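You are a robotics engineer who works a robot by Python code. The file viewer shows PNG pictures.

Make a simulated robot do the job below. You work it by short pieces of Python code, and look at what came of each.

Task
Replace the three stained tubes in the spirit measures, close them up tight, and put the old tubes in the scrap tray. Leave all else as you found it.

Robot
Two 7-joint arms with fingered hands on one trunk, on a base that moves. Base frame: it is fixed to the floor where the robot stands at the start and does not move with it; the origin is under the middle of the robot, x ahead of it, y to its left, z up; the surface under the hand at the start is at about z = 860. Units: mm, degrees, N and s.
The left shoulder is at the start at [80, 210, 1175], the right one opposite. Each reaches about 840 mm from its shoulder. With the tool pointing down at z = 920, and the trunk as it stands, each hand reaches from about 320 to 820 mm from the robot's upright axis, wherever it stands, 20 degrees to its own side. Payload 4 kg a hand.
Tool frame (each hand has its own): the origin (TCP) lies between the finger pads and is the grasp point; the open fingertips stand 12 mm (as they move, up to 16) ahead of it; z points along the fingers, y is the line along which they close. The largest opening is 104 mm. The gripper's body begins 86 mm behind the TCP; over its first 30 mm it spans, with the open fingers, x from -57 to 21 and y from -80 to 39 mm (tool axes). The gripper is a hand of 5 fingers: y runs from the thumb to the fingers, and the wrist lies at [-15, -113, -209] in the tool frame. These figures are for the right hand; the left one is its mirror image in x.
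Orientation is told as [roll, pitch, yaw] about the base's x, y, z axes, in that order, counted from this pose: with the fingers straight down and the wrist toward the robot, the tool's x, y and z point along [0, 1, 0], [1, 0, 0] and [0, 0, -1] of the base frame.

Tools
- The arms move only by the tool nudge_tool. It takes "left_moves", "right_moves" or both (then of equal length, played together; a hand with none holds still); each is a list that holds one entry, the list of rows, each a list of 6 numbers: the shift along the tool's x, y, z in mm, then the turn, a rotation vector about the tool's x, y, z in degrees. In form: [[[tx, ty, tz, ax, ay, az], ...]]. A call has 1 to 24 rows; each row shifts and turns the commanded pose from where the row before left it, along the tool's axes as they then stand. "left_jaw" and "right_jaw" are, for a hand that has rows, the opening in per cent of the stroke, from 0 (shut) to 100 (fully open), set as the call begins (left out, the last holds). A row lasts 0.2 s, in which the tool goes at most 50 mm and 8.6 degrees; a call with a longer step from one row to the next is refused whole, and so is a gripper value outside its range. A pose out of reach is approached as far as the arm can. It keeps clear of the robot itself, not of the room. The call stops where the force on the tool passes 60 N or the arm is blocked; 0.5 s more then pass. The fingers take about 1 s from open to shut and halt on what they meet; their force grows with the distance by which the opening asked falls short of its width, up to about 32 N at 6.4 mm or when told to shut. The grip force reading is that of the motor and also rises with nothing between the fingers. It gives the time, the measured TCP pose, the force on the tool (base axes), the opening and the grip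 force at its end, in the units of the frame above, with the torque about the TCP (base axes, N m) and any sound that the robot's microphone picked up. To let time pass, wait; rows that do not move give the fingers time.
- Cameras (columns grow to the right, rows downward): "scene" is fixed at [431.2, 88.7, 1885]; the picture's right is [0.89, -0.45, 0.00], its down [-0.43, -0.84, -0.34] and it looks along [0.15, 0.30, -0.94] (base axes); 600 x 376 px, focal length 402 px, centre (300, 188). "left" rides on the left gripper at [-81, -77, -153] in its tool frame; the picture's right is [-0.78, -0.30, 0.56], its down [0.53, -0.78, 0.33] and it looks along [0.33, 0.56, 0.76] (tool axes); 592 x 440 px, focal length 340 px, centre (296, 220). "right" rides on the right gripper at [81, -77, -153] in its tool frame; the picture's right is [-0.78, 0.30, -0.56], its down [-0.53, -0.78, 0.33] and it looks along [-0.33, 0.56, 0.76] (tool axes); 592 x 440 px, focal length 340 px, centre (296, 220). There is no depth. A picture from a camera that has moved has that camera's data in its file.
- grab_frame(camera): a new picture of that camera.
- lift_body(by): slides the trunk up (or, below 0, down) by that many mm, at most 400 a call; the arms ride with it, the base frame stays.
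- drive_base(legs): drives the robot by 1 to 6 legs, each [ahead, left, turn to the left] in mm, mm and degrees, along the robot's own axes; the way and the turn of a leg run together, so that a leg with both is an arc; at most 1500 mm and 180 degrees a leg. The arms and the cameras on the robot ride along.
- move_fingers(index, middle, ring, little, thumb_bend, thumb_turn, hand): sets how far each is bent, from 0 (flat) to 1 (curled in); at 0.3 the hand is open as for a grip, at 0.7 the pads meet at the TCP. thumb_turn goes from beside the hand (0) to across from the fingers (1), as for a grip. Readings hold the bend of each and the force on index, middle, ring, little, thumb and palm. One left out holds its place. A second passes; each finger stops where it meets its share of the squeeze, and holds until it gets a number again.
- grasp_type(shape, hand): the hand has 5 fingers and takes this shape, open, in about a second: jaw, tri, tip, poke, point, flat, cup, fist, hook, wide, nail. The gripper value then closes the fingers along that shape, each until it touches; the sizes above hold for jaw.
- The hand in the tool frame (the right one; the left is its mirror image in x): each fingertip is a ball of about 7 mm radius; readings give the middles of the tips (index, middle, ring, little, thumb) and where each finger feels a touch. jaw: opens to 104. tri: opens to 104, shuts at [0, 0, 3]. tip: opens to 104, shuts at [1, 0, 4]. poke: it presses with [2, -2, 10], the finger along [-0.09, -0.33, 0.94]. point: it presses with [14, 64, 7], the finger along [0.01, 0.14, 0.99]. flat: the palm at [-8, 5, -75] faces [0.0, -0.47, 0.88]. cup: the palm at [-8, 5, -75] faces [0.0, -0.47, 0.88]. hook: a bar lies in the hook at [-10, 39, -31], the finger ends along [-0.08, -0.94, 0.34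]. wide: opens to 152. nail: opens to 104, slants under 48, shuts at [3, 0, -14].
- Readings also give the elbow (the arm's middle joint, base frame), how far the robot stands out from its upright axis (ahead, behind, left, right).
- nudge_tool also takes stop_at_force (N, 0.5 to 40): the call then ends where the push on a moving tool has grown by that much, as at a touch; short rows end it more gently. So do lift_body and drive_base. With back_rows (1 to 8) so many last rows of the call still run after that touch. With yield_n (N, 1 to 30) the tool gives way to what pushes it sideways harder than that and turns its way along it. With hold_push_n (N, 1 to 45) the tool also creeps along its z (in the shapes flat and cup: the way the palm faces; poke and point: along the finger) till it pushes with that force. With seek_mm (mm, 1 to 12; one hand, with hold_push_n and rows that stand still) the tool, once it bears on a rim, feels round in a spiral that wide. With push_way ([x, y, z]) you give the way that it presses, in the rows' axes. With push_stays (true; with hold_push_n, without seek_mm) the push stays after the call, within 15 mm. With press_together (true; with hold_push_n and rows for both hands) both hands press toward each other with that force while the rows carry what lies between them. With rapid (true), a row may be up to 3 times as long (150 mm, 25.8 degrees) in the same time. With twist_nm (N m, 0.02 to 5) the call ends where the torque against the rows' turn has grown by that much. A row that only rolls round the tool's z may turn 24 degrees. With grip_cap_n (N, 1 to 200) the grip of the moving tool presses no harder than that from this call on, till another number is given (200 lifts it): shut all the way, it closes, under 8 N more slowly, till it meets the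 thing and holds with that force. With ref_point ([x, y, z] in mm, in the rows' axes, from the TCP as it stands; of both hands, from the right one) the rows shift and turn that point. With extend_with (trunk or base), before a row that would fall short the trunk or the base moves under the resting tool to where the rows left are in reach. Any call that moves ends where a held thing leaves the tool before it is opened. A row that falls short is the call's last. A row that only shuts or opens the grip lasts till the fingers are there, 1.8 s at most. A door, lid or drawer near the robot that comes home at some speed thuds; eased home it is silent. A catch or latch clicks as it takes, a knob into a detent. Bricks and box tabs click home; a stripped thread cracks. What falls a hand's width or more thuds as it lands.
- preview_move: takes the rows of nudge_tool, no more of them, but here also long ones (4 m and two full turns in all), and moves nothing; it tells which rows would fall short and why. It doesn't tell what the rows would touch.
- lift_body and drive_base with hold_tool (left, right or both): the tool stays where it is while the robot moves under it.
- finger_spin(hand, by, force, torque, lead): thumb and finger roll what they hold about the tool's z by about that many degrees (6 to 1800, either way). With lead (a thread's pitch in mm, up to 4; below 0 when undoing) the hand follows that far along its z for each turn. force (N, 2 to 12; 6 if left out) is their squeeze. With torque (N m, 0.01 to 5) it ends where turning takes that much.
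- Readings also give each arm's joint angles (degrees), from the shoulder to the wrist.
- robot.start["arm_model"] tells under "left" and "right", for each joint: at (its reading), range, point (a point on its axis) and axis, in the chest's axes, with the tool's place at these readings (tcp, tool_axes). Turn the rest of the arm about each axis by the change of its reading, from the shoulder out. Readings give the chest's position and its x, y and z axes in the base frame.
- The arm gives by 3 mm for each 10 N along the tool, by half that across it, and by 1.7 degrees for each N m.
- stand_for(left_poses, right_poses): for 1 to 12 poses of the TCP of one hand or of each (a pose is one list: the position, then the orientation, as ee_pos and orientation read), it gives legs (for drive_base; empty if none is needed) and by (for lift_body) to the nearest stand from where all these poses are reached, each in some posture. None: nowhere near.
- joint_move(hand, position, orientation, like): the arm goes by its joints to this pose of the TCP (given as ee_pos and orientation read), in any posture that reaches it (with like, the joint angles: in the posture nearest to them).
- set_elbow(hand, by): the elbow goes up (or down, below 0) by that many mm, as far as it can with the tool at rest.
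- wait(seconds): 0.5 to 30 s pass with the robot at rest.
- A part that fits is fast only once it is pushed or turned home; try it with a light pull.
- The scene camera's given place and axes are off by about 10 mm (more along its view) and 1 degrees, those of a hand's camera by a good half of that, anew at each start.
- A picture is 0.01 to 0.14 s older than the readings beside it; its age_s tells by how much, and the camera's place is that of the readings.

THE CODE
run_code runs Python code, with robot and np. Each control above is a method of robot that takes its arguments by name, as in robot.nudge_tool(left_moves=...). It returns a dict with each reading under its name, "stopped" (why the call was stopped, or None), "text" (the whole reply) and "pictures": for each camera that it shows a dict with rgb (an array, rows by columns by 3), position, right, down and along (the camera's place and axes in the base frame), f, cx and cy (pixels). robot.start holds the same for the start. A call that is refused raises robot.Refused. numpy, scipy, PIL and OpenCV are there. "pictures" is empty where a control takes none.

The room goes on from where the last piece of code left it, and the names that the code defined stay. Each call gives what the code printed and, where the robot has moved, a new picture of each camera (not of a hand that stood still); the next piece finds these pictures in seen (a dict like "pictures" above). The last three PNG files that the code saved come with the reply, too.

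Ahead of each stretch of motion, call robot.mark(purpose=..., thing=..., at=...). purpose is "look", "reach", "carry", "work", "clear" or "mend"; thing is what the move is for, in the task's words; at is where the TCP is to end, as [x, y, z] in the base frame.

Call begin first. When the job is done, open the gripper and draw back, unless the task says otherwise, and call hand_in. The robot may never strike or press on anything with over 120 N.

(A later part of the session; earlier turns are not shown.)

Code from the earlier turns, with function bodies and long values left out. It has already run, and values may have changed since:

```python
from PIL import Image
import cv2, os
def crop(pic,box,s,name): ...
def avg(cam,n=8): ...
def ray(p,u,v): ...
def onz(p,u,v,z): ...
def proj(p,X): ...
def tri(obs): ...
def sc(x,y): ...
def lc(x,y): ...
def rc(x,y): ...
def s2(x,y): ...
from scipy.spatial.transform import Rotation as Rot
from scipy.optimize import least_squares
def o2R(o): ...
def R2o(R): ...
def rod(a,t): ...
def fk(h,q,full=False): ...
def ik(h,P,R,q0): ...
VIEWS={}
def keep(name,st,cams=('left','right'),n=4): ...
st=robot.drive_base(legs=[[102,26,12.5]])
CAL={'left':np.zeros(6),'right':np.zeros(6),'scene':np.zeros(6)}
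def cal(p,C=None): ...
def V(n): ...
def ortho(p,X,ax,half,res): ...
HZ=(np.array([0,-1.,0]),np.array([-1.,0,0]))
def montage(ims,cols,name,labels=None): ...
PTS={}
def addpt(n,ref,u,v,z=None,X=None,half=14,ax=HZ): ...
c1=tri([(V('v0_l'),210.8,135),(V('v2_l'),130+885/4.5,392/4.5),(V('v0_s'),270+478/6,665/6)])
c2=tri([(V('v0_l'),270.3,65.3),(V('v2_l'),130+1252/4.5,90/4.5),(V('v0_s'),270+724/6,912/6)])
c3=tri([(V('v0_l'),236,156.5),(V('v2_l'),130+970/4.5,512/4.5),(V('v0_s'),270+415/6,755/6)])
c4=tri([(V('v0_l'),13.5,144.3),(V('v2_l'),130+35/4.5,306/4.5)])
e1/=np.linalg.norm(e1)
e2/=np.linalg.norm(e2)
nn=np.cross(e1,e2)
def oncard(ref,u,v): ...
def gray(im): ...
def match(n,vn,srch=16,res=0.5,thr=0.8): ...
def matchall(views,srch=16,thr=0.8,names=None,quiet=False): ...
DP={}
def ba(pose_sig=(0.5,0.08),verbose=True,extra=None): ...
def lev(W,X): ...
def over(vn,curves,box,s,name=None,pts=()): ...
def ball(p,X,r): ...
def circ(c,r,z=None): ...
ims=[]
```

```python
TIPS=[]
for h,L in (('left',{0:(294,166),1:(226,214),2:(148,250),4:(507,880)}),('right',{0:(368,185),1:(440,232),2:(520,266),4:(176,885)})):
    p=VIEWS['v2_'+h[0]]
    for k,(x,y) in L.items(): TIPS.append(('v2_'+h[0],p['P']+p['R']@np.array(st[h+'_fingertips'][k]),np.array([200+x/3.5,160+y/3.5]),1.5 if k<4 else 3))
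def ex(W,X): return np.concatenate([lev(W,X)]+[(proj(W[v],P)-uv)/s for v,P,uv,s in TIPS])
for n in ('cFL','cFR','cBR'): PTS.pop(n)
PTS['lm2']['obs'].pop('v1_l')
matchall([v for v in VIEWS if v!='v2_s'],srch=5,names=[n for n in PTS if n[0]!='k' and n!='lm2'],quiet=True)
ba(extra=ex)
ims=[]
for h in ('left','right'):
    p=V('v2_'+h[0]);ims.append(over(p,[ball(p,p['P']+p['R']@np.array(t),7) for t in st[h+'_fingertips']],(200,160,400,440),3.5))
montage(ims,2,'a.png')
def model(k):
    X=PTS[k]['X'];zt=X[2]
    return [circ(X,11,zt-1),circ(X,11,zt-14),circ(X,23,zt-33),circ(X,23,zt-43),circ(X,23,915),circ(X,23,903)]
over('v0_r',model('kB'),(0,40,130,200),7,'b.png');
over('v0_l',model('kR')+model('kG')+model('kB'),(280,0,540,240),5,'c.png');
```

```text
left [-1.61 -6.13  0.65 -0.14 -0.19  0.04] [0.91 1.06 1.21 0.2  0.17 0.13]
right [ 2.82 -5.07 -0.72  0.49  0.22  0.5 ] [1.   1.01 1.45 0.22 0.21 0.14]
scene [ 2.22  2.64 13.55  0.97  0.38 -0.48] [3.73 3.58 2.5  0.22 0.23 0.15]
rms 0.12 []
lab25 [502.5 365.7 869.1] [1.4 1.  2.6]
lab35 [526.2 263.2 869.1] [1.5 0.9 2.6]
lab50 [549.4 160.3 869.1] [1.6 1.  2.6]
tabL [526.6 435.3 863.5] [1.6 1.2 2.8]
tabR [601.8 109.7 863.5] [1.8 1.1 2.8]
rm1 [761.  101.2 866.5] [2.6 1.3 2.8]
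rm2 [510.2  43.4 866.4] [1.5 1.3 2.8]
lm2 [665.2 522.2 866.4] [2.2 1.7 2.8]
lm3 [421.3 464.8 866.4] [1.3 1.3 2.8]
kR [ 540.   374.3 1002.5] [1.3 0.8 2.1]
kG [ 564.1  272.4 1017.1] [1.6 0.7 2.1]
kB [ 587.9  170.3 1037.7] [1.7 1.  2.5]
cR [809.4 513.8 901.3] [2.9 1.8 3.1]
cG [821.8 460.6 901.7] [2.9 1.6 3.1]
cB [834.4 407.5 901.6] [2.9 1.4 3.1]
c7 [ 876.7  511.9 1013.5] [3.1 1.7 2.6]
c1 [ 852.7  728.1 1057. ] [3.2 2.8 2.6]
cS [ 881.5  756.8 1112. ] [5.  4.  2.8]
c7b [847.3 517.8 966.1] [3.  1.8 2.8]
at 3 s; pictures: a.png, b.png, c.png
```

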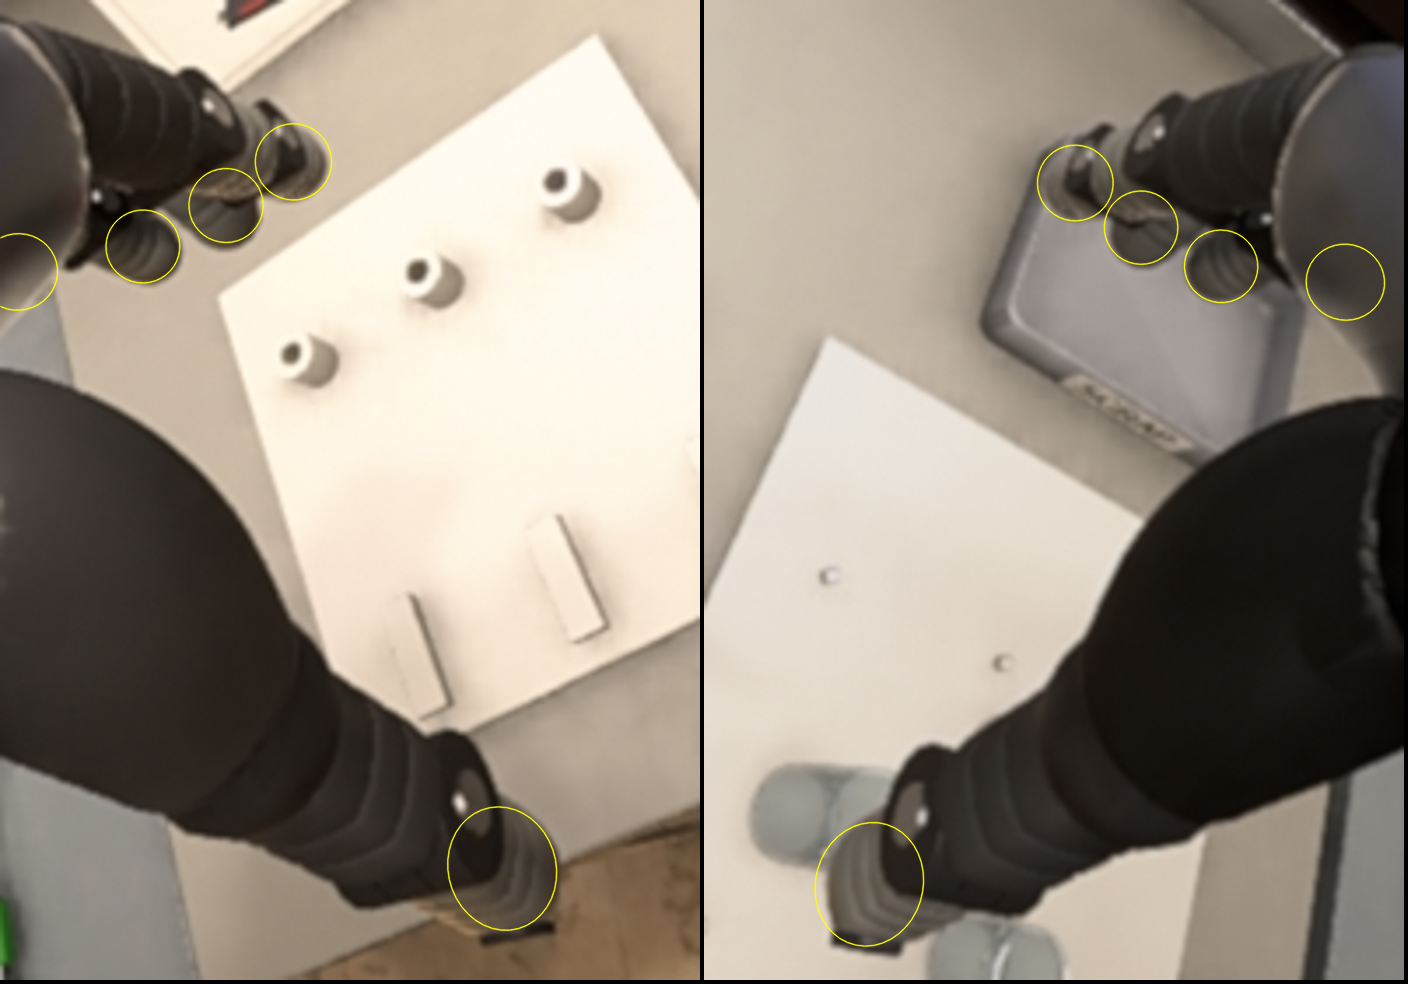

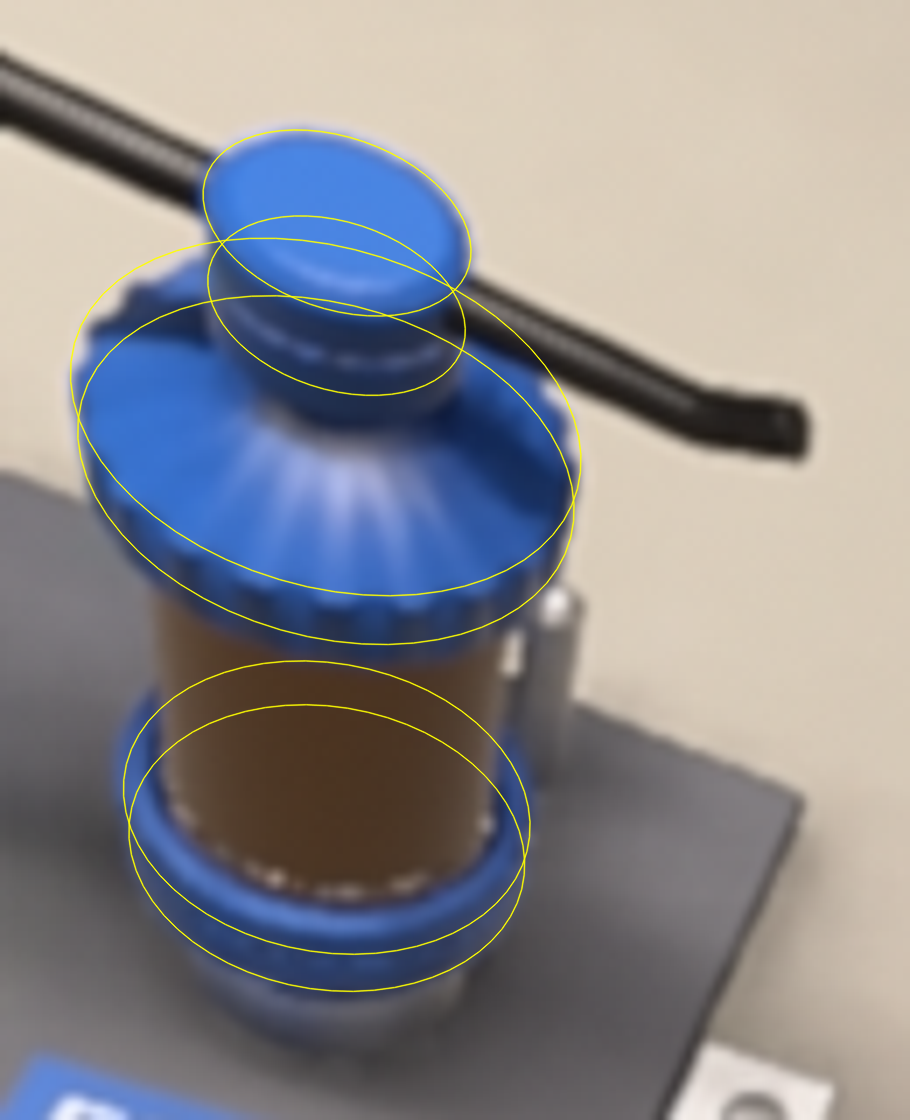

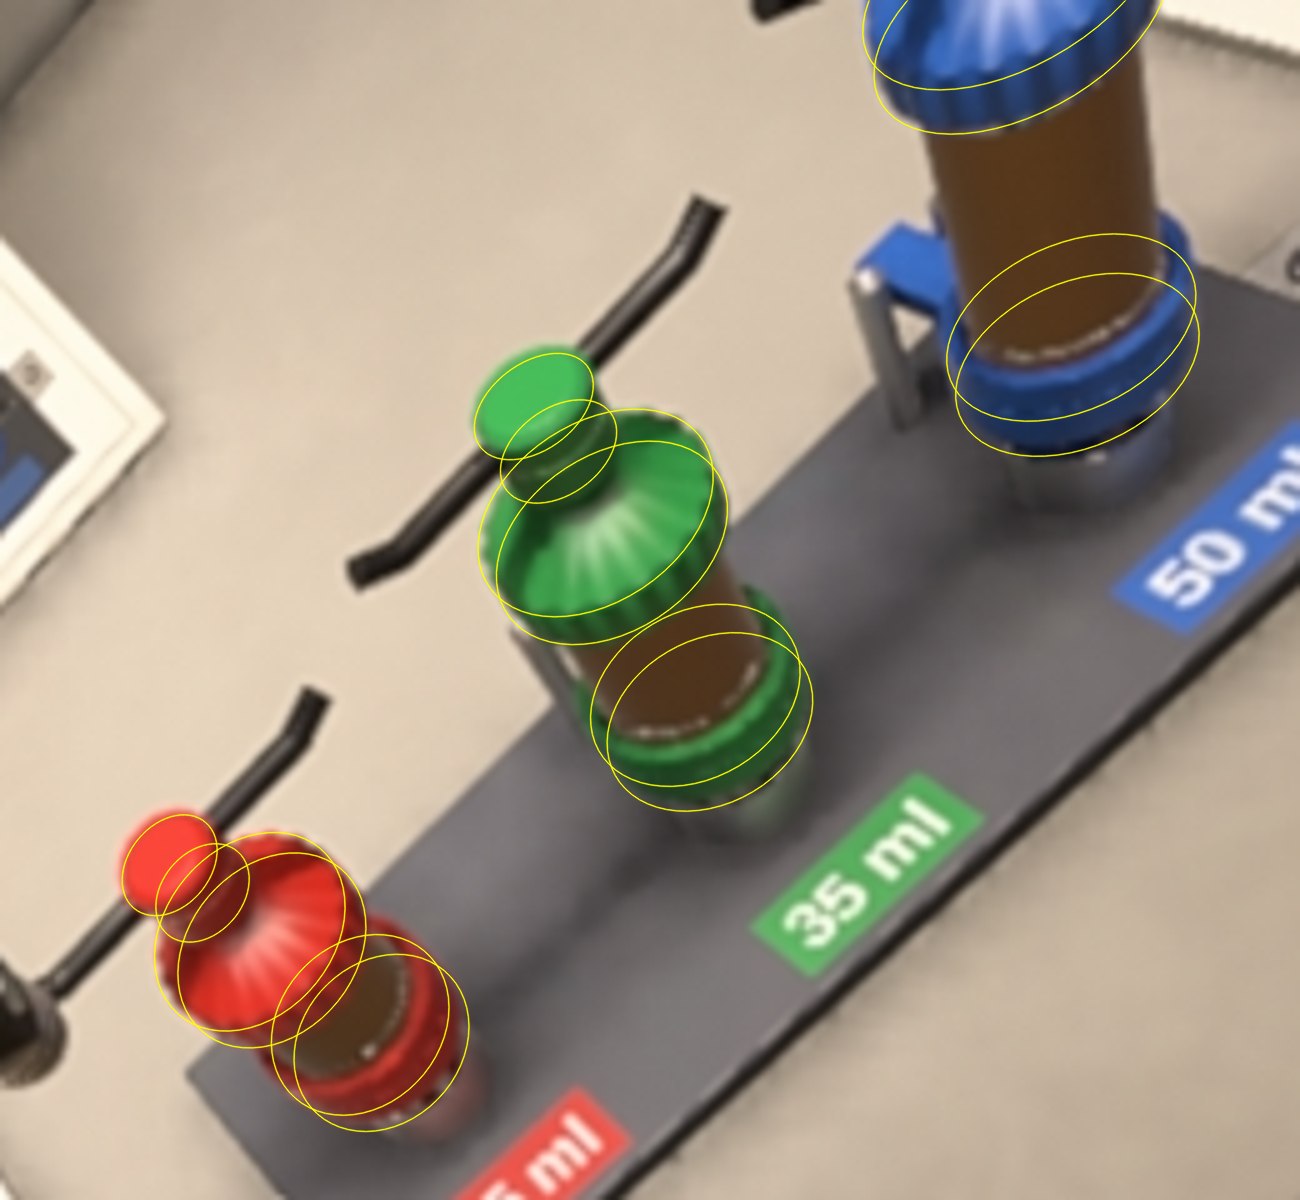

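```python
ST=st
LOG=[]
def pose(h): return np.array(ST[h+'_ee_pos'],float),o2R(ST[h+'_orientation'])
def show(hs=('left','right'),full=False):
    print('t',ST['time'],'stopped:',ST['stopped'])
    for h in hs:
        print(' ',h,ST[h+'_ee_pos'],ST[h+'_orientation'],'F',ST[h+'_ft_force'],'M',ST[h+'_moment'],'gap',ST[h+'_finger_gap'],'grip',ST[h+'_finger_force'],ST[h+'_finger forces'])
        if full: print('   tips',ST[h+'_fingertips'],'q',ST[h+'_joint angles'],'elb',ST[h+'_elbow'])
    known=('time','trunk travel','robot x','stands out','chest')
    for l in ST['text'].split('\n'):
        key=l.split(':')[0]
        if l.startswith(known) or key in KN: continue
        print('   >',l)
KN=set(robot.start.keys())
def do(fn,**kw):
    global ST
    ST=getattr(robot,fn)(**kw);LOG.append((fn,kw,{k:v for k,v in ST.items() if k!='pictures'}));return ST
def dense(P0,R0,wps,blend=30):
    Ps=[P0]+[np.array(w[0],float) for w in wps]
    Rs=[R0]+[(o2R(w[1]) if np.ndim(w[1])==1 else (o2R([0,0,w[1]]) if np.ndim(w[1])==0 else w[1])) for w in wps]
    D=[];
    def seg(i,t): return Ps[i]+(Ps[i+1]-Ps[i])*t, Rs[i]@Rot.from_rotvec(Rot.from_matrix(Rs[i].T@Rs[i+1]).as_rotvec()*t).as_matrix()
    n=len(Ps)-1;L=[max(np.linalg.norm(Ps[i+1]-Ps[i]),1e-6) for i in range(n)]
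    for i in range(n):
        a=0 if i==0 else min(blend/L[i],.45);b=1 if i==n-1 else 1-min(blend/L[i],.45)
        for t in np.linspace(a,b,40): D.append(seg(i,t))
        if i<n-1:
            a2=min(blend/L[i+1],.45)
            for t in np.linspace(0,1,22)[1:-1]:
                p1,r1=seg(i,b+(1-b)*t);p2,r2=seg(i+1,a2*t)
                D.append((p1+(p2-p1)*t,r1@Rot.from_rotvec(Rot.from_matrix(r1.T@r2).as_rotvec()*t).as_matrix()))
    return D
def plan(h,wps,v=40,w=7.5,n=None,blend=30,start=None):
    P0,R0=start or pose(h);D=dense(P0,R0,wps,blend)
    c=[0]
    for (p,r),(p2,r2) in zip(D[:-1],D[1:]):
        c.append(c[-1]+max(np.linalg.norm(p2-p)/v,np.degrees(Rot.from_matrix(r.T@r2).magnitude())/w,1e-9))
    c=np.array(c);T=c[-1]
    def prof(n):
        s=np.ones(n)
        if n>=3: s[0]=.55;s[-1]=.4
        if n>=6: s[-2]=.75;s[-1]=.3
        return s
    if n is None:
        n=1
        while prof(n).sum()<T: n+=1
    s=np.cumsum(prof(n));s=s/s[-1]*T
    rows=[];P,R=P0,R0
    for x in s:
        i=min(np.searchsorted(c,x,side='right')-1,len(c)-2);t=(x-c[i])/(c[i+1]-c[i])
        p=D[i][0]+(D[i+1][0]-D[i][0])*t;r=D[i][1]@Rot.from_rotvec(Rot.from_matrix(D[i][1].T@D[i+1][1]).as_rotvec()*t).as_matrix()
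        rows.append([float(a) for a in np.r_[R.T@(p-P),np.degrees(Rot.from_matrix(R.T@r).as_rotvec())]]);P,R=p,r
    return rows
def go(left=None,right=None,v=40,w=7.5,blend=30,prev=False,**kw):
    H={h:x for h,x in (('left',left),('right',right)) if x is not None}
    n=max(len(plan(h,x,v,w,blend=blend)) for h,x in H.items())
    R={h:plan(h,x,v,w,n=n,blend=blend) for h,x in H.items()}
    if prev:
        print(n,robot.preview_move(**{h+'_moves':[r[:24]] for h,r in R.items()})['text']);return
    for k in range(0,n,24):
        do('nudge_tool',**{h+'_moves':[r[k:k+24]] for h,r in R.items()},**kw)
        if ST['stopped']: break
    return ST
def rel(h,d,n=1,extra=0,**kw):
    P,R=pose(h);r=[float(a) for a in R.T@np.array(d,float)/n]+[0,0,0]
    return do('nudge_tool',**{h+'_moves':[[r]*n+[[0]*6]*extra]},**kw)
YAW=12.9
U=np.array([np.cos(np.radians(YAW)),np.sin(np.radians(YAW)),0]);W_=np.array([-U[1],U[0],0]);Z=np.array([0,0,1.])
kR=PTS['kR']['X'].copy()
robot.mark(purpose='reach',thing='push bar of the 25 ml measure',at=[540,374,995])
do('grasp_type',shape='tri',hand='left');show(('left',),True)
go(left=[(kR+Z*35,YAW)],prev=True)
go(left=[(kR+Z*35,YAW)],left_jaw=50);show(('left',),True)
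keep('v3',ST,('left',))
```

```text
t 4.3 stopped: None
  left [398.5, 495.9, 1177.7] [-0.2, 0.1, 12.7] F [0.3, -0.1, -1.1] M [-0.01, 0.0, -0.02] gap 102.0 grip 0.1 [0.0, 0.0, 0.1, 0.0, 0.0, 0.0]
   tips [[-9.0, 58.2, 2.9], [8.9, 59.1, 4.2], [24.8, -6.5, -52.7], [36.2, -8.9, -54.5], [-0.2, -59.5, 2.5]] q [72.6, 67.8, -31.6, 112.3, 68.6, -115.3, 12.6] elb [144.0, 531.6, 1123.7]
8 every row is in reach
left fingertips at the last pose, as now bent (base frame): [[597.0, 378.0, 1035.0], [594.0, 396.0, 1034.0], [526.0, 397.0, 1090.0], [522.0, 407.0, 1093.0], [481.0, 361.0, 1036.0]]
t 6.9 stopped: None
  left [537.4, 373.9, 1037.5] [-0.2, 0.1, 12.6] F [0.7, 0.2, 0.7] M [-0.02, 0.01, -0.01] gap 51.4 grip 0.1 [0.0, 0.1, 0.1, 0.1, 0.0, 0.0]
   tips [[-8.4, 33.2, 4.0], [8.5, 32.6, 4.2], [24.7, -7.2, -55.5], [37.1, -7.8, -62.3], [0.4, -34.3, 3.0]] q [56.4, 59.4, -67.6, 111.0, 42.1, -89.9, 35.7] elb [207.3, 503.2, 1097.7]
   > left joints allow a turn about the tool's z of: [200.0, -150.0]
at 7 s; pictures: scene, left
```

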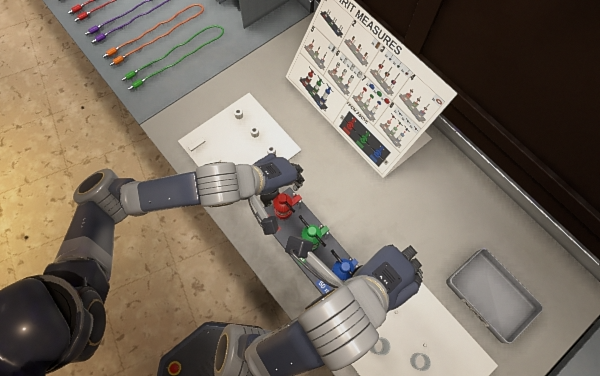

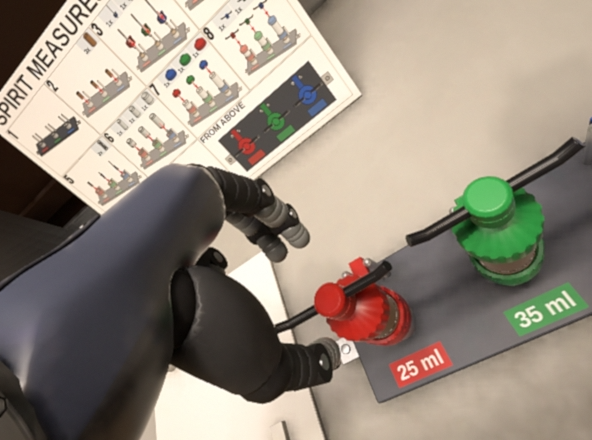

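```python
matchall(['v3_l'],srch=8,names=[n for n in PTS if n not in('tabL',)],thr=0.85)
ba(extra=ex)
p=V('v3_l')
over(p,model('kR')[:4]+model('kG')[:4]+[ball(p,p['P']+p['R']@np.array(t),7) for t in ST['left_fingertips']],(240,160,592,410),4,'a.png');
crop(p,(100,0,370,190),5.5,'b.png');print(DP)
```

```text
lab25 
lab35 
lab50 
tabR 
rm1 
rm2 
lm2 
lm3 
kR 
kG 
kB 
cR  v3_l:0.98
cG  v3_l:0.98
cB  v3_l:0.98
c7 
c1  v3_l:1.00
cS 
c7b  v3_l:0.99
left [-1.55 -6.18  0.11 -0.12 -0.19  0.05] [0.86 0.95 1.11 0.18 0.16 0.13]
right [ 2.96 -5.22 -1.29  0.5   0.14  0.49] [0.98 0.99 1.42 0.21 0.19 0.14]
scene [ 2.18  2.41 15.54  0.95  0.34 -0.51] [3.62 3.51 2.18 0.21 0.22 0.15]
rms 0.12 []
lab25 [501.7 365.4 871.2] [1.2 0.9 2.3]
lab35 [525.3 263.3 871.1] [1.3 0.8 2.3]
lab50 [548.5 160.7 871.1] [1.4 0.9 2.3]
tabL [525.7 434.8 865.7] [1.3 1.2 2.5]
tabR [600.7 110.3 865.7] [1.6 1.  2.4]
rm1 [759.3 102.  868.6] [2.2 1.2 2.5]
rm2 [509.4  44.2 868.6] [1.4 1.2 2.5]
lm2 [663.7 521.2 868.6] [1.9 1.5 2.5]
lm3 [420.8 464.1 868.6] [1.1 1.2 2.5]
kR [ 539.1  374.  1004.1] [1.2 0.7 1.8]
kG [ 563.2  272.4 1018.5] [1.4 0.7 1.9]
kB [ 587.1  170.7 1038.9] [1.6 1.  2.4]
cR [807.  512.8 903.9] [2.3 1.6 2.6]
cG [819.3 459.7 904.3] [2.4 1.5 2.6]
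cB [831.9 406.9 904.1] [2.4 1.3 2.6]
c7 [ 873.8  510.8 1015.6] [2.5 1.6 2.2]
c1 [ 849.2  725.4 1059.4] [2.4 2.2 2.1]
cS [ 878.  754. 1114.] [4.4 3.6 2.5]
c7b [844.4 516.6 968.7] [2.4 1.6 2.3]
{'v0_l': array([-0.40677148,  0.57106081, -0.72212282, -0.05130866, -0.07719823,
       -0.01255432]), 'v0_r': array([ 0.34674842, -0.49103233, -0.01804594,  0.06678518,  0.05924502,
        0.04421126]), 'v1_l': array([ 0.38843111, -0.00909994,  0.16882991,  0.00641247,  0.00850529,
        0.02446097]), 'v1_r': array([-0.15057347,  0.46848596, -0.02765886, -0.07088726, -0.036972  ,
       -0.03145364]), 'v2_l': array([-0.17805318, -0.62772873,  0.38867658,  0.02693517,  0.0067173 ,
       -0.03156309]), 'v2_r': array([-0.11382029, -0.12254578,  0.00980834,  0.02400195, -0.01681291,
        0.00667173]), 'v3_l': array([ 0.15335479, -0.10596327,  0.16767874,  0.01326838,  0.05421771,
        0.021666  ])}
at 7 s; pictures: a.png, b.png
```

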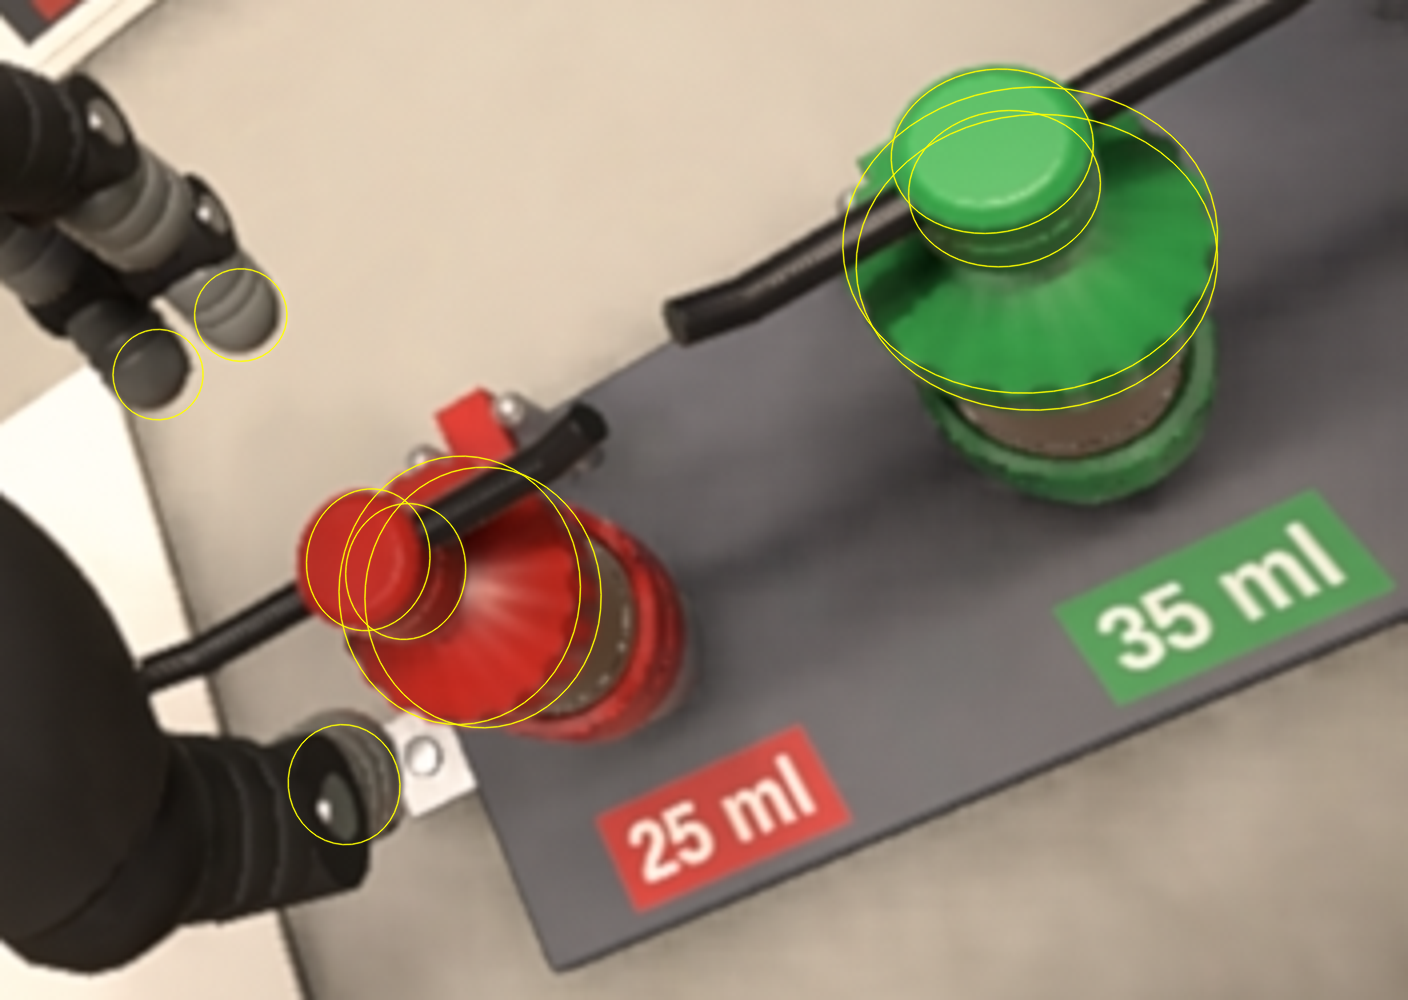

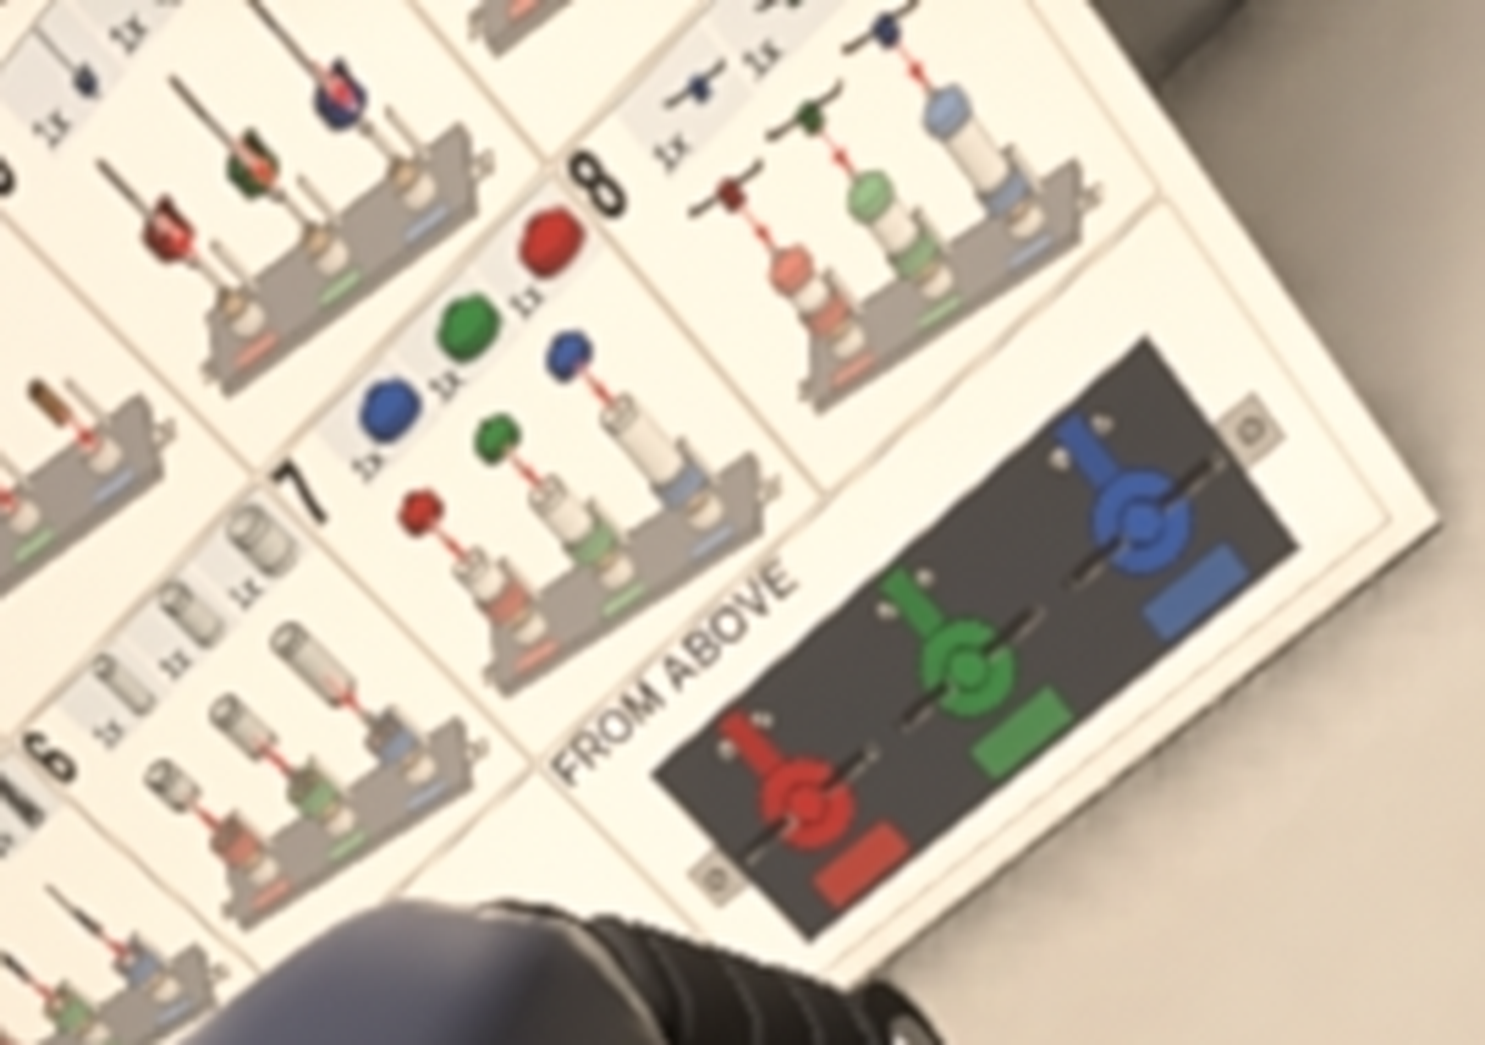

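```python
JA=(-W_,-U)
for l in ('lab25','lab35','lab50'):
    X=PTS[l]['X'].copy();PTS[l]['half']=9;PTS[l]['ax']=JA
    for s,o in (('a',13),('b',-13)):
        addpt(l+s,'v0_l',*proj(V('v0_l'),X+W_*o),X=X+W_*o,half=9,ax=JA)
labs=[n for n in PTS if n.startswith('lab')]
matchall([v for v in VIEWS if v!='v2_s'],srch=4,names=labs,thr=0.8)
def m4(x,y): return np.array([240+x/4,160+y/4])
PTS['kR']['obs']['v3_l']=m4(359,557);PTS['kG']['obs']['v3_l']=m4(991,145);PTS['tabL']['obs']['v3_l']=m4(424,757)
p=VIEWS['v3_l']
for k,(x,y) in {0:(241,312),1:(151,370),4:(345,772)}.items():
    TIPS.append(('v3_l',p['P']+p['R']@np.array(ST['left_fingertips'][k]),m4(x,y),1.5 if k<4 else 3))
TIPS=[(a,b,c,2.5 if d<2 else 4) for a,b,c,d in TIPS]
ba(extra=ex)
```

```text
lab25  v0_s:0.91 v1_l:0.99 v2_l:0.99 v3_l:0.95
lab35  v0_s:0.94 v1_l:0.98 v3_l:0.97
lab50  v0_r:0.98 v0_s:0.94 v1_l:0.99 v1_r:0.99 v2_r:0.99
lab25a  v0_s:0.89 v1_l:0.97 v2_l:0.98 v3_l:0.93
lab25b  v0_s:0.88 v1_l:0.98 v2_l:0.99 v3_l:0.96
lab35a  v0_s:0.90 v1_l:0.98 v3_l:0.96
lab35b  v0_s:0.91 v1_l:0.98 v2_r:0.99 v3_l:0.96
lab50a  v0_r:0.94 v0_s:0.90 v1_l:0.99 v1_r:0.99 v2_r:0.99
lab50b  v0_r:0.97 v0_s:0.93 v1_l:1.00 v1_r:0.98 v2_r:0.99
left [-1.11 -5.19 -0.65  0.04 -0.21  0.01] [0.82 0.89 1.12 0.15 0.14 0.12]
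right [ 3.   -5.95 -2.08  0.38  0.08  0.53] [1.14 1.07 1.42 0.18 0.19 0.14]
scene [ 1.77  4.31 17.68  1.03  0.33 -0.48] [3.34 3.4  1.98 0.2  0.2  0.14]
rms 0.13 []
lab25 [500.  364.5 874.5] [1.  0.9 1.7]
lab35 [523.3 262.8 874.5] [1.  0.8 1.7]
lab50 [546.5 161.  874.5] [1.1 0.9 1.7]
tabL [524.6 433.6 868.4] [1.  1.  1.8]
tabR [599.1 110.8 868.5] [1.2 0.9 1.8]
rm1 [757.5 102.4 870.3] [1.7 1.1 2. ]
rm2 [508.5  45.1 870.3] [1.1 1.  2. ]
lm2 [662.8 520.  870.3] [1.6 1.3 2.1]
lm3 [420.4 463.1 870.2] [1.  1.1 2. ]
kR [ 538.4  373.4 1005.2] [0.9 0.7 1.4]
kG [ 562.1  271.7 1019.6] [1.  0.7 1.5]
kB [ 585.9  170.7 1041.1] [1.4 1.  2.2]
cR [805.1 511.2 906.4] [1.9 1.4 2.1]
cG [817.2 458.3 906.9] [1.9 1.2 2.1]
cB [829.6 405.7 906.9] [1.9 1.1 2.1]
c7 [ 871.5  509.2 1017.8] [2.1 1.3 1.9]
c1 [ 847.3  723.3 1061.1] [2.1 1.9 1.9]
cS [ 875.3  751.4 1115.8] [4.2 3.3 2.3]
c7b [842.2 515.  970.9] [2.  1.3 1.9]
lab25a [496.5 378.1 874.7] [1.  0.9 1.8]
lab25b [502.2 352.9 874.7] [1.  0.8 1.8]
lab35a [520.1 276.5 874.7] [1.  0.8 1.9]
lab35b [525.9 251.2 874.3] [1.  0.8 1.8]
lab50a [543.4 174.3 874.1] [1.1 0.9 1.7]
lab50b [549.  149.1 874.4] [1.1 0.9 1.8]
at 7 s; pictures: none, as the robot has not moved
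```

```python
kR=PTS['kR']['X'].copy()
go(left=[(kR-Z*6.5,YAW)],v=15,left_jaw=42);show(('left',))
keep('v4',ST,('left',))
do('nudge_tool',left_moves=[[[0]*6]*3],left_jaw=0,grip_cap_n=20);show(('left',),True)
keep('v5',ST,('left',))
p=V('v5_l')
montage([over(v,model('kR')[:4]+[ball(p,p['P']+p['R']@np.array(t),7) for t in ST['left_fingertips']],(220,200,400,380),4) for v in ('v4_l','v5_l')],2,'a.png')
```

```text
t 8.1 stopped: None
  left [538.8, 373.5, 999.0] [0.1, -0.1, 13.1] F [0.0, 0.2, -0.3] M [0.0, 0.04, 0.02] gap 42.3 grip 0.1 [0.0, 0.0, 0.0, 0.0, 0.1, 0.0]
   > left joints allow a turn about the tool's z of: [200.0, -50.0]
t 10.4 stopped: None
  left [538.9, 373.6, 999.0] [0.1, -0.1, 13.2] F [-0.5, 0.9, -0.1] M [-0.02, -0.05, 0.01] gap 11.8 grip 16.7 [6.4, 8.3, 0.1, 0.1, 13.6, 0.1]
   tips [[-8.9, 9.8, 4.1], [9.9, 12.7, 3.3], [24.0, -7.3, -63.2], [35.9, -6.9, -69.3], [0.1, -14.8, 3.3]] q [58.7, 53.6, -73.0, 110.0, 35.6, -85.0, 34.8] elb [188.9, 491.3, 1070.7]
   > left_mean force: [0.13, -0.07, 0.05]
   > left_touch: [[-4.9, 6.7, 3.0], [7.7, 8.9, 2.0], -, -, [0.8, -10.6, 1.7]]
   > right_mean force: [0.14, -0.12, 0.03]
   > left joints allow a turn about the tool's z of: [200.0, -50.0]
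at 10 s; pictures: scene, left, a.png
```

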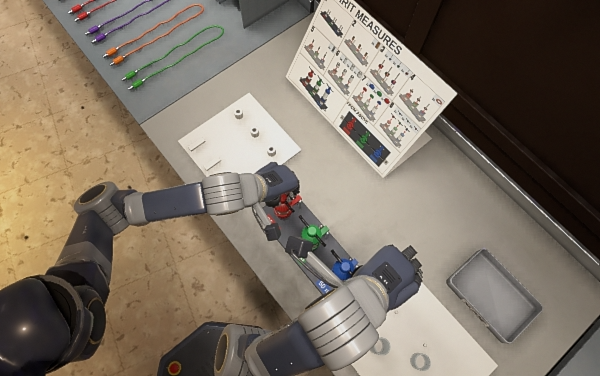

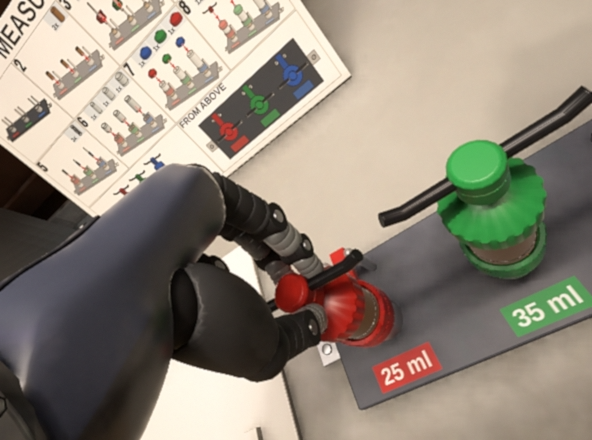

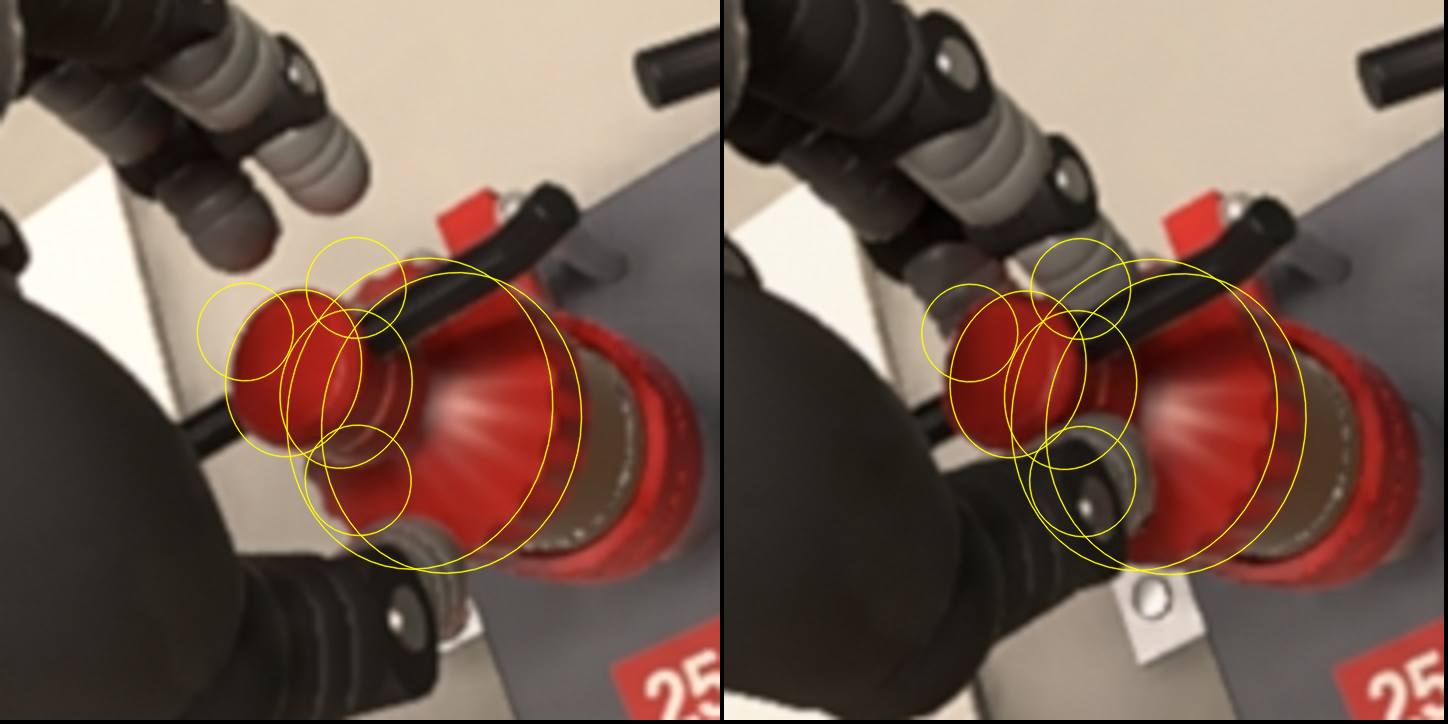

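```python
def touchc(h):
    t=np.array(ST[h+'_fingertips'])[[0,1,4]][:,:2]
    A=2*(t[1:]-t[0]);b=(t[1:]**2).sum(1)-(t[0]**2).sum();c=np.linalg.solve(A,b)
    P,R=pose(h);return c.round(1),round(float(np.linalg.norm(t[0]-c)),1),(P+R@np.r_[c,0]).round(1)
print(touchc('left'))
GR={'barR':pose('left')}
robot.mark(purpose='work',thing='push bar of the 25 ml measure',at=[539,374,1006])
rel('left',[0,0,7],n=5,stop_at_force=10);show(('left',),True)
keep('v6',ST,('left',))
p=V('v6_l')
montage([over(v,model('kR')[:4],(220,200,420,400),3.6) for v in ('v5_l','v6_l')],2,'a.png')
```

```text
(array([ 2.2, -0.1]), 14.9, array([538.3, 375.8, 999. ]))
t 11.7 stopped: None
  left [539.1, 374.2, 1006.2] [0.1, -0.1, 13.2] F [0.0, 0.2, -0.9] M [0.0, -0.06, -0.02] gap 10.4 grip 19.7 [8.3, 11.7, 0.0, 0.0, 16.8, 0.1]
   tips [[-8.8, 8.9, 3.4], [9.9, 12.7, 3.3], [25.2, -4.6, -66.3], [37.0, -4.4, -69.7], [0.1, -14.8, 3.3]] q [58.1, 54.5, -71.9, 110.3, 36.5, -86.1, 35.0] elb [192.4, 494.7, 1072.3]
   > left_touch: [[-4.8, 7.1, 4.6], [7.3, 9.8, 2.6], -, -, [1.5, -9.9, 2.7]]
   > left joints allow a turn about the tool's z of: [200.0, -130.0]
at 12 s; pictures: scene, left, a.png
```

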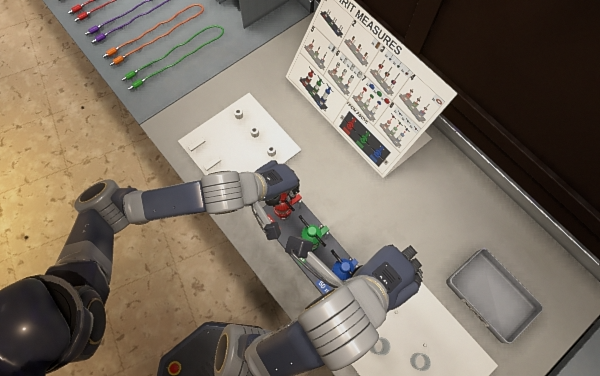

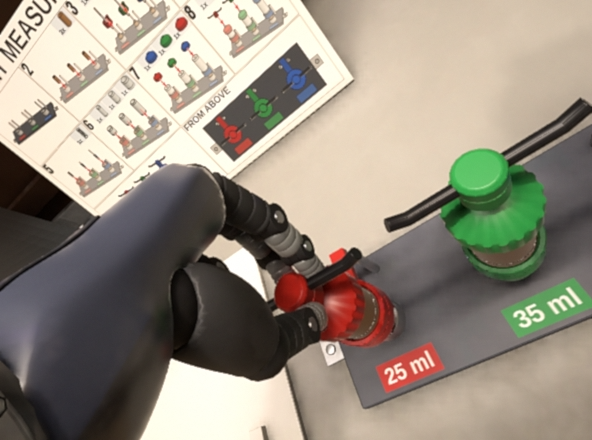

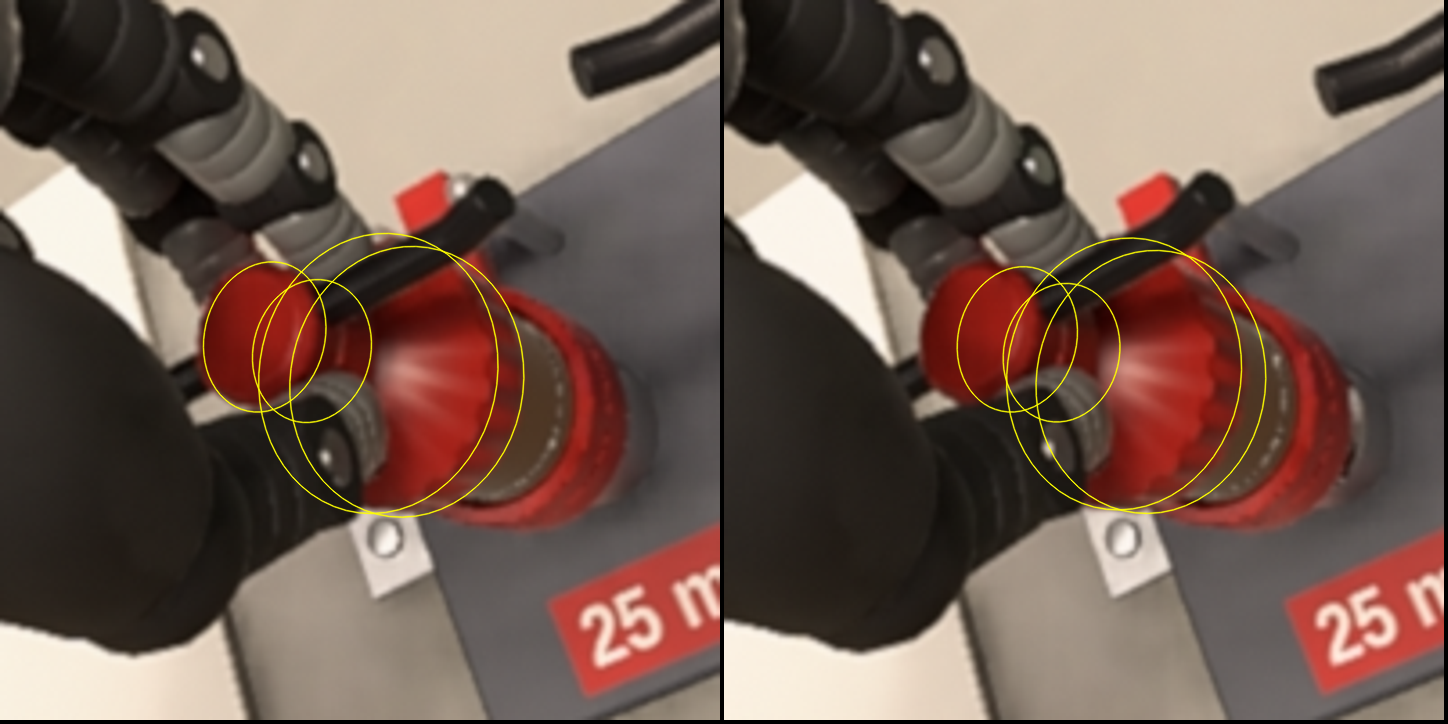

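```python
rel('left',[0,0,-7.8],n=4,stop_at_force=4);show(('left',))
keep('v7',ST,('left',))
do('nudge_tool',left_moves=[[[0,0,0,0,0,-4]]*8],ref_point=[2.2,0,0],twist_nm=0.45);show(('left',),True)
keep('v8',ST,('left',))
def topview(vn,c,z,half=55,res=0.16): return ortho(V(vn),np.array([c[0],c[1],z]),JA,half,res)
montage([topview(v,(538.4,374.5),970) for v in ('v7_l','v8_l')],2,'a.png')
```

```text
t 12.9 stopped: None
  left [539.3, 373.6, 998.2] [0.1, -0.1, 13.1] F [-0.6, 0.7, -1.9] M [-0.03, -0.03, -0.01] gap 10.4 grip 20.0 [7.9, 11.8, 0.1, 0.1, 16.8, 0.0]
   > left_touch: [[-5.0, 6.2, 3.0], [7.9, 9.5, 3.3], -, -, [1.1, -10.1, 2.0]]
   > left joints allow a turn about the tool's z of: [200.0, -50.0]
t 15.0 stopped: None
  left [541.1, 374.1, 998.7] [0.1, -0.1, 45.1] F [1.0, -0.2, 0.1] M [0.02, -0.01, 0.0] gap 10.4 grip 20.2 [14.2, 15.9, 0.0, 0.1, 17.0, 0.0]
   tips [[-7.1, 10.9, 3.7], [8.8, 12.7, 2.8], [25.2, -4.6, -66.3], [37.0, -4.4, -69.7], [-4.7, -13.9, 1.6]] q [45.4, 53.5, -71.0, 107.8, 19.1, -105.0, 67.3] elb [241.8, 468.3, 1068.5]
   > left_touch: [[-4.9, 6.8, 4.2], [6.1, 9.3, 4.8], -, -, [-3.2, -9.6, 2.0]]
   > left joints allow a turn about the tool's z of: [230.0, -100.0]
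   > heard: pop
at 15 s; pictures: scene, left, a.png
```

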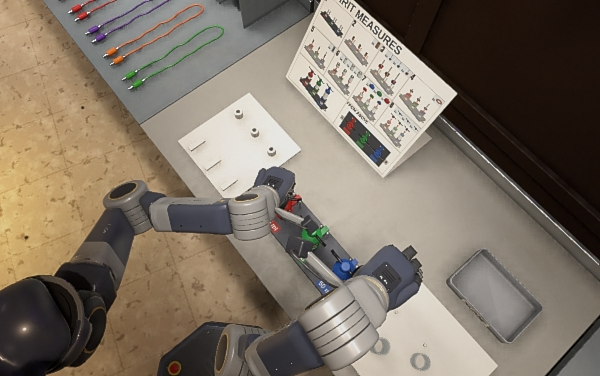

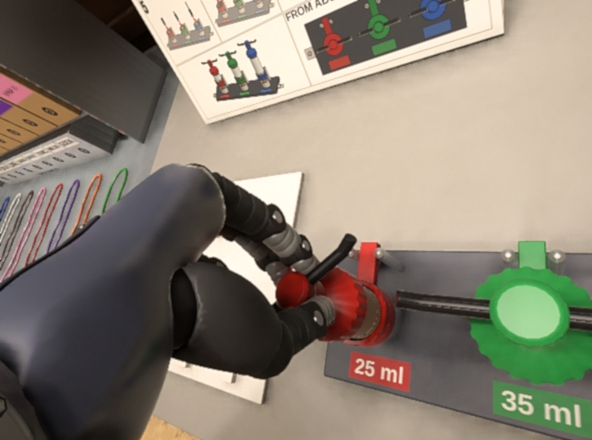

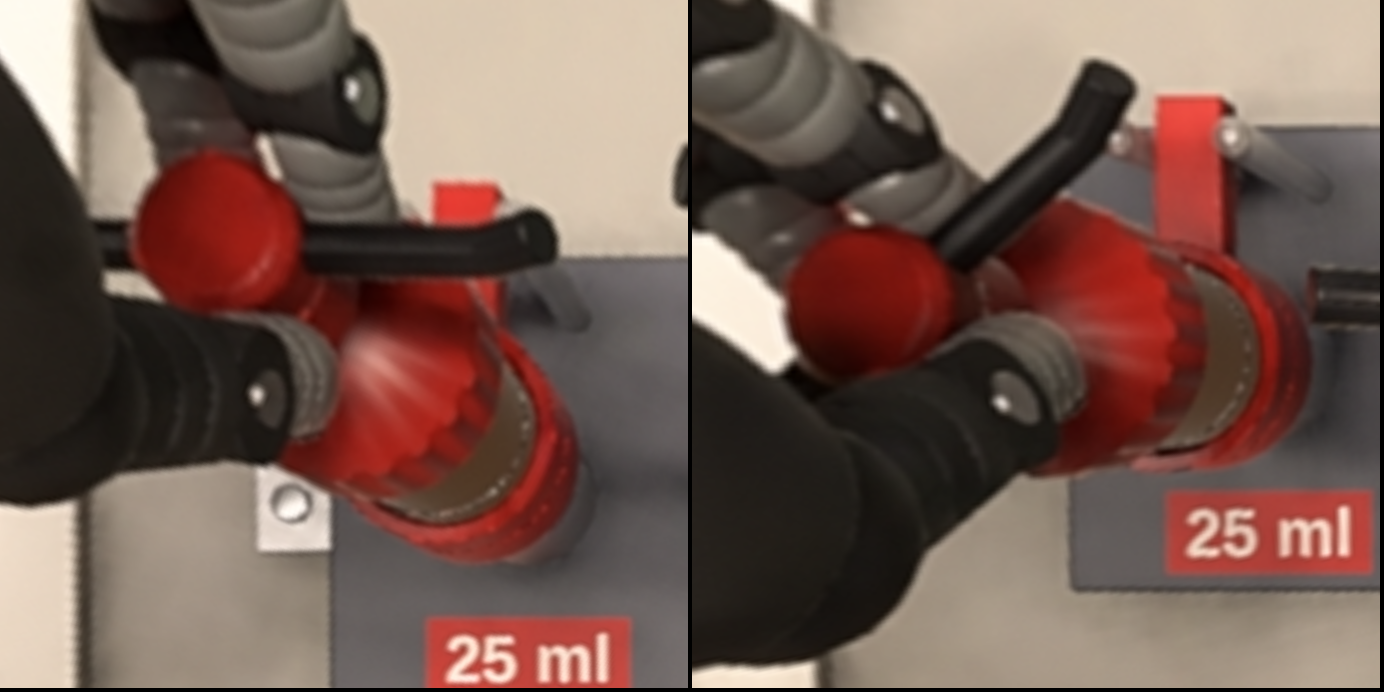

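```python
rel('left',[0,0,9],n=4,stop_at_force=6);show(('left',),True)
keep('v9',ST,('left',))
montage([over(v,model('kR')[:4],(220,200,420,400),3.6) for v in ('v8_l','v9_l')],2,'a.png')
```

```text
t 16.1 stopped: None
  left [540.0, 375.0, 1008.2] [0.1, -0.1, 45.1] F [-0.3, 0.2, 0.9] M [0.02, 0.02, 0.0] gap 10.5 grip 20.4 [8.6, 14.8, 0.0, 0.0, 18.7, 0.0]
   tips [[-8.8, 8.2, 3.2], [7.2, 13.0, 2.8], [25.2, -4.6, -66.3], [37.0, -4.4, -69.7], [-1.3, -14.4, 1.9]] q [44.7, 54.5, -69.7, 108.0, 20.0, -106.2, 66.9] elb [245.2, 471.8, 1076.6]
   > left_touch: [[-4.8, 6.3, 3.1], [7.2, 9.4, 2.0], -, -, [-0.6, -10.1, 2.1]]
   > left joints allow a turn about the tool's z of: [230.0, -100.0]
at 16 s; pictures: scene, left, a.png
```

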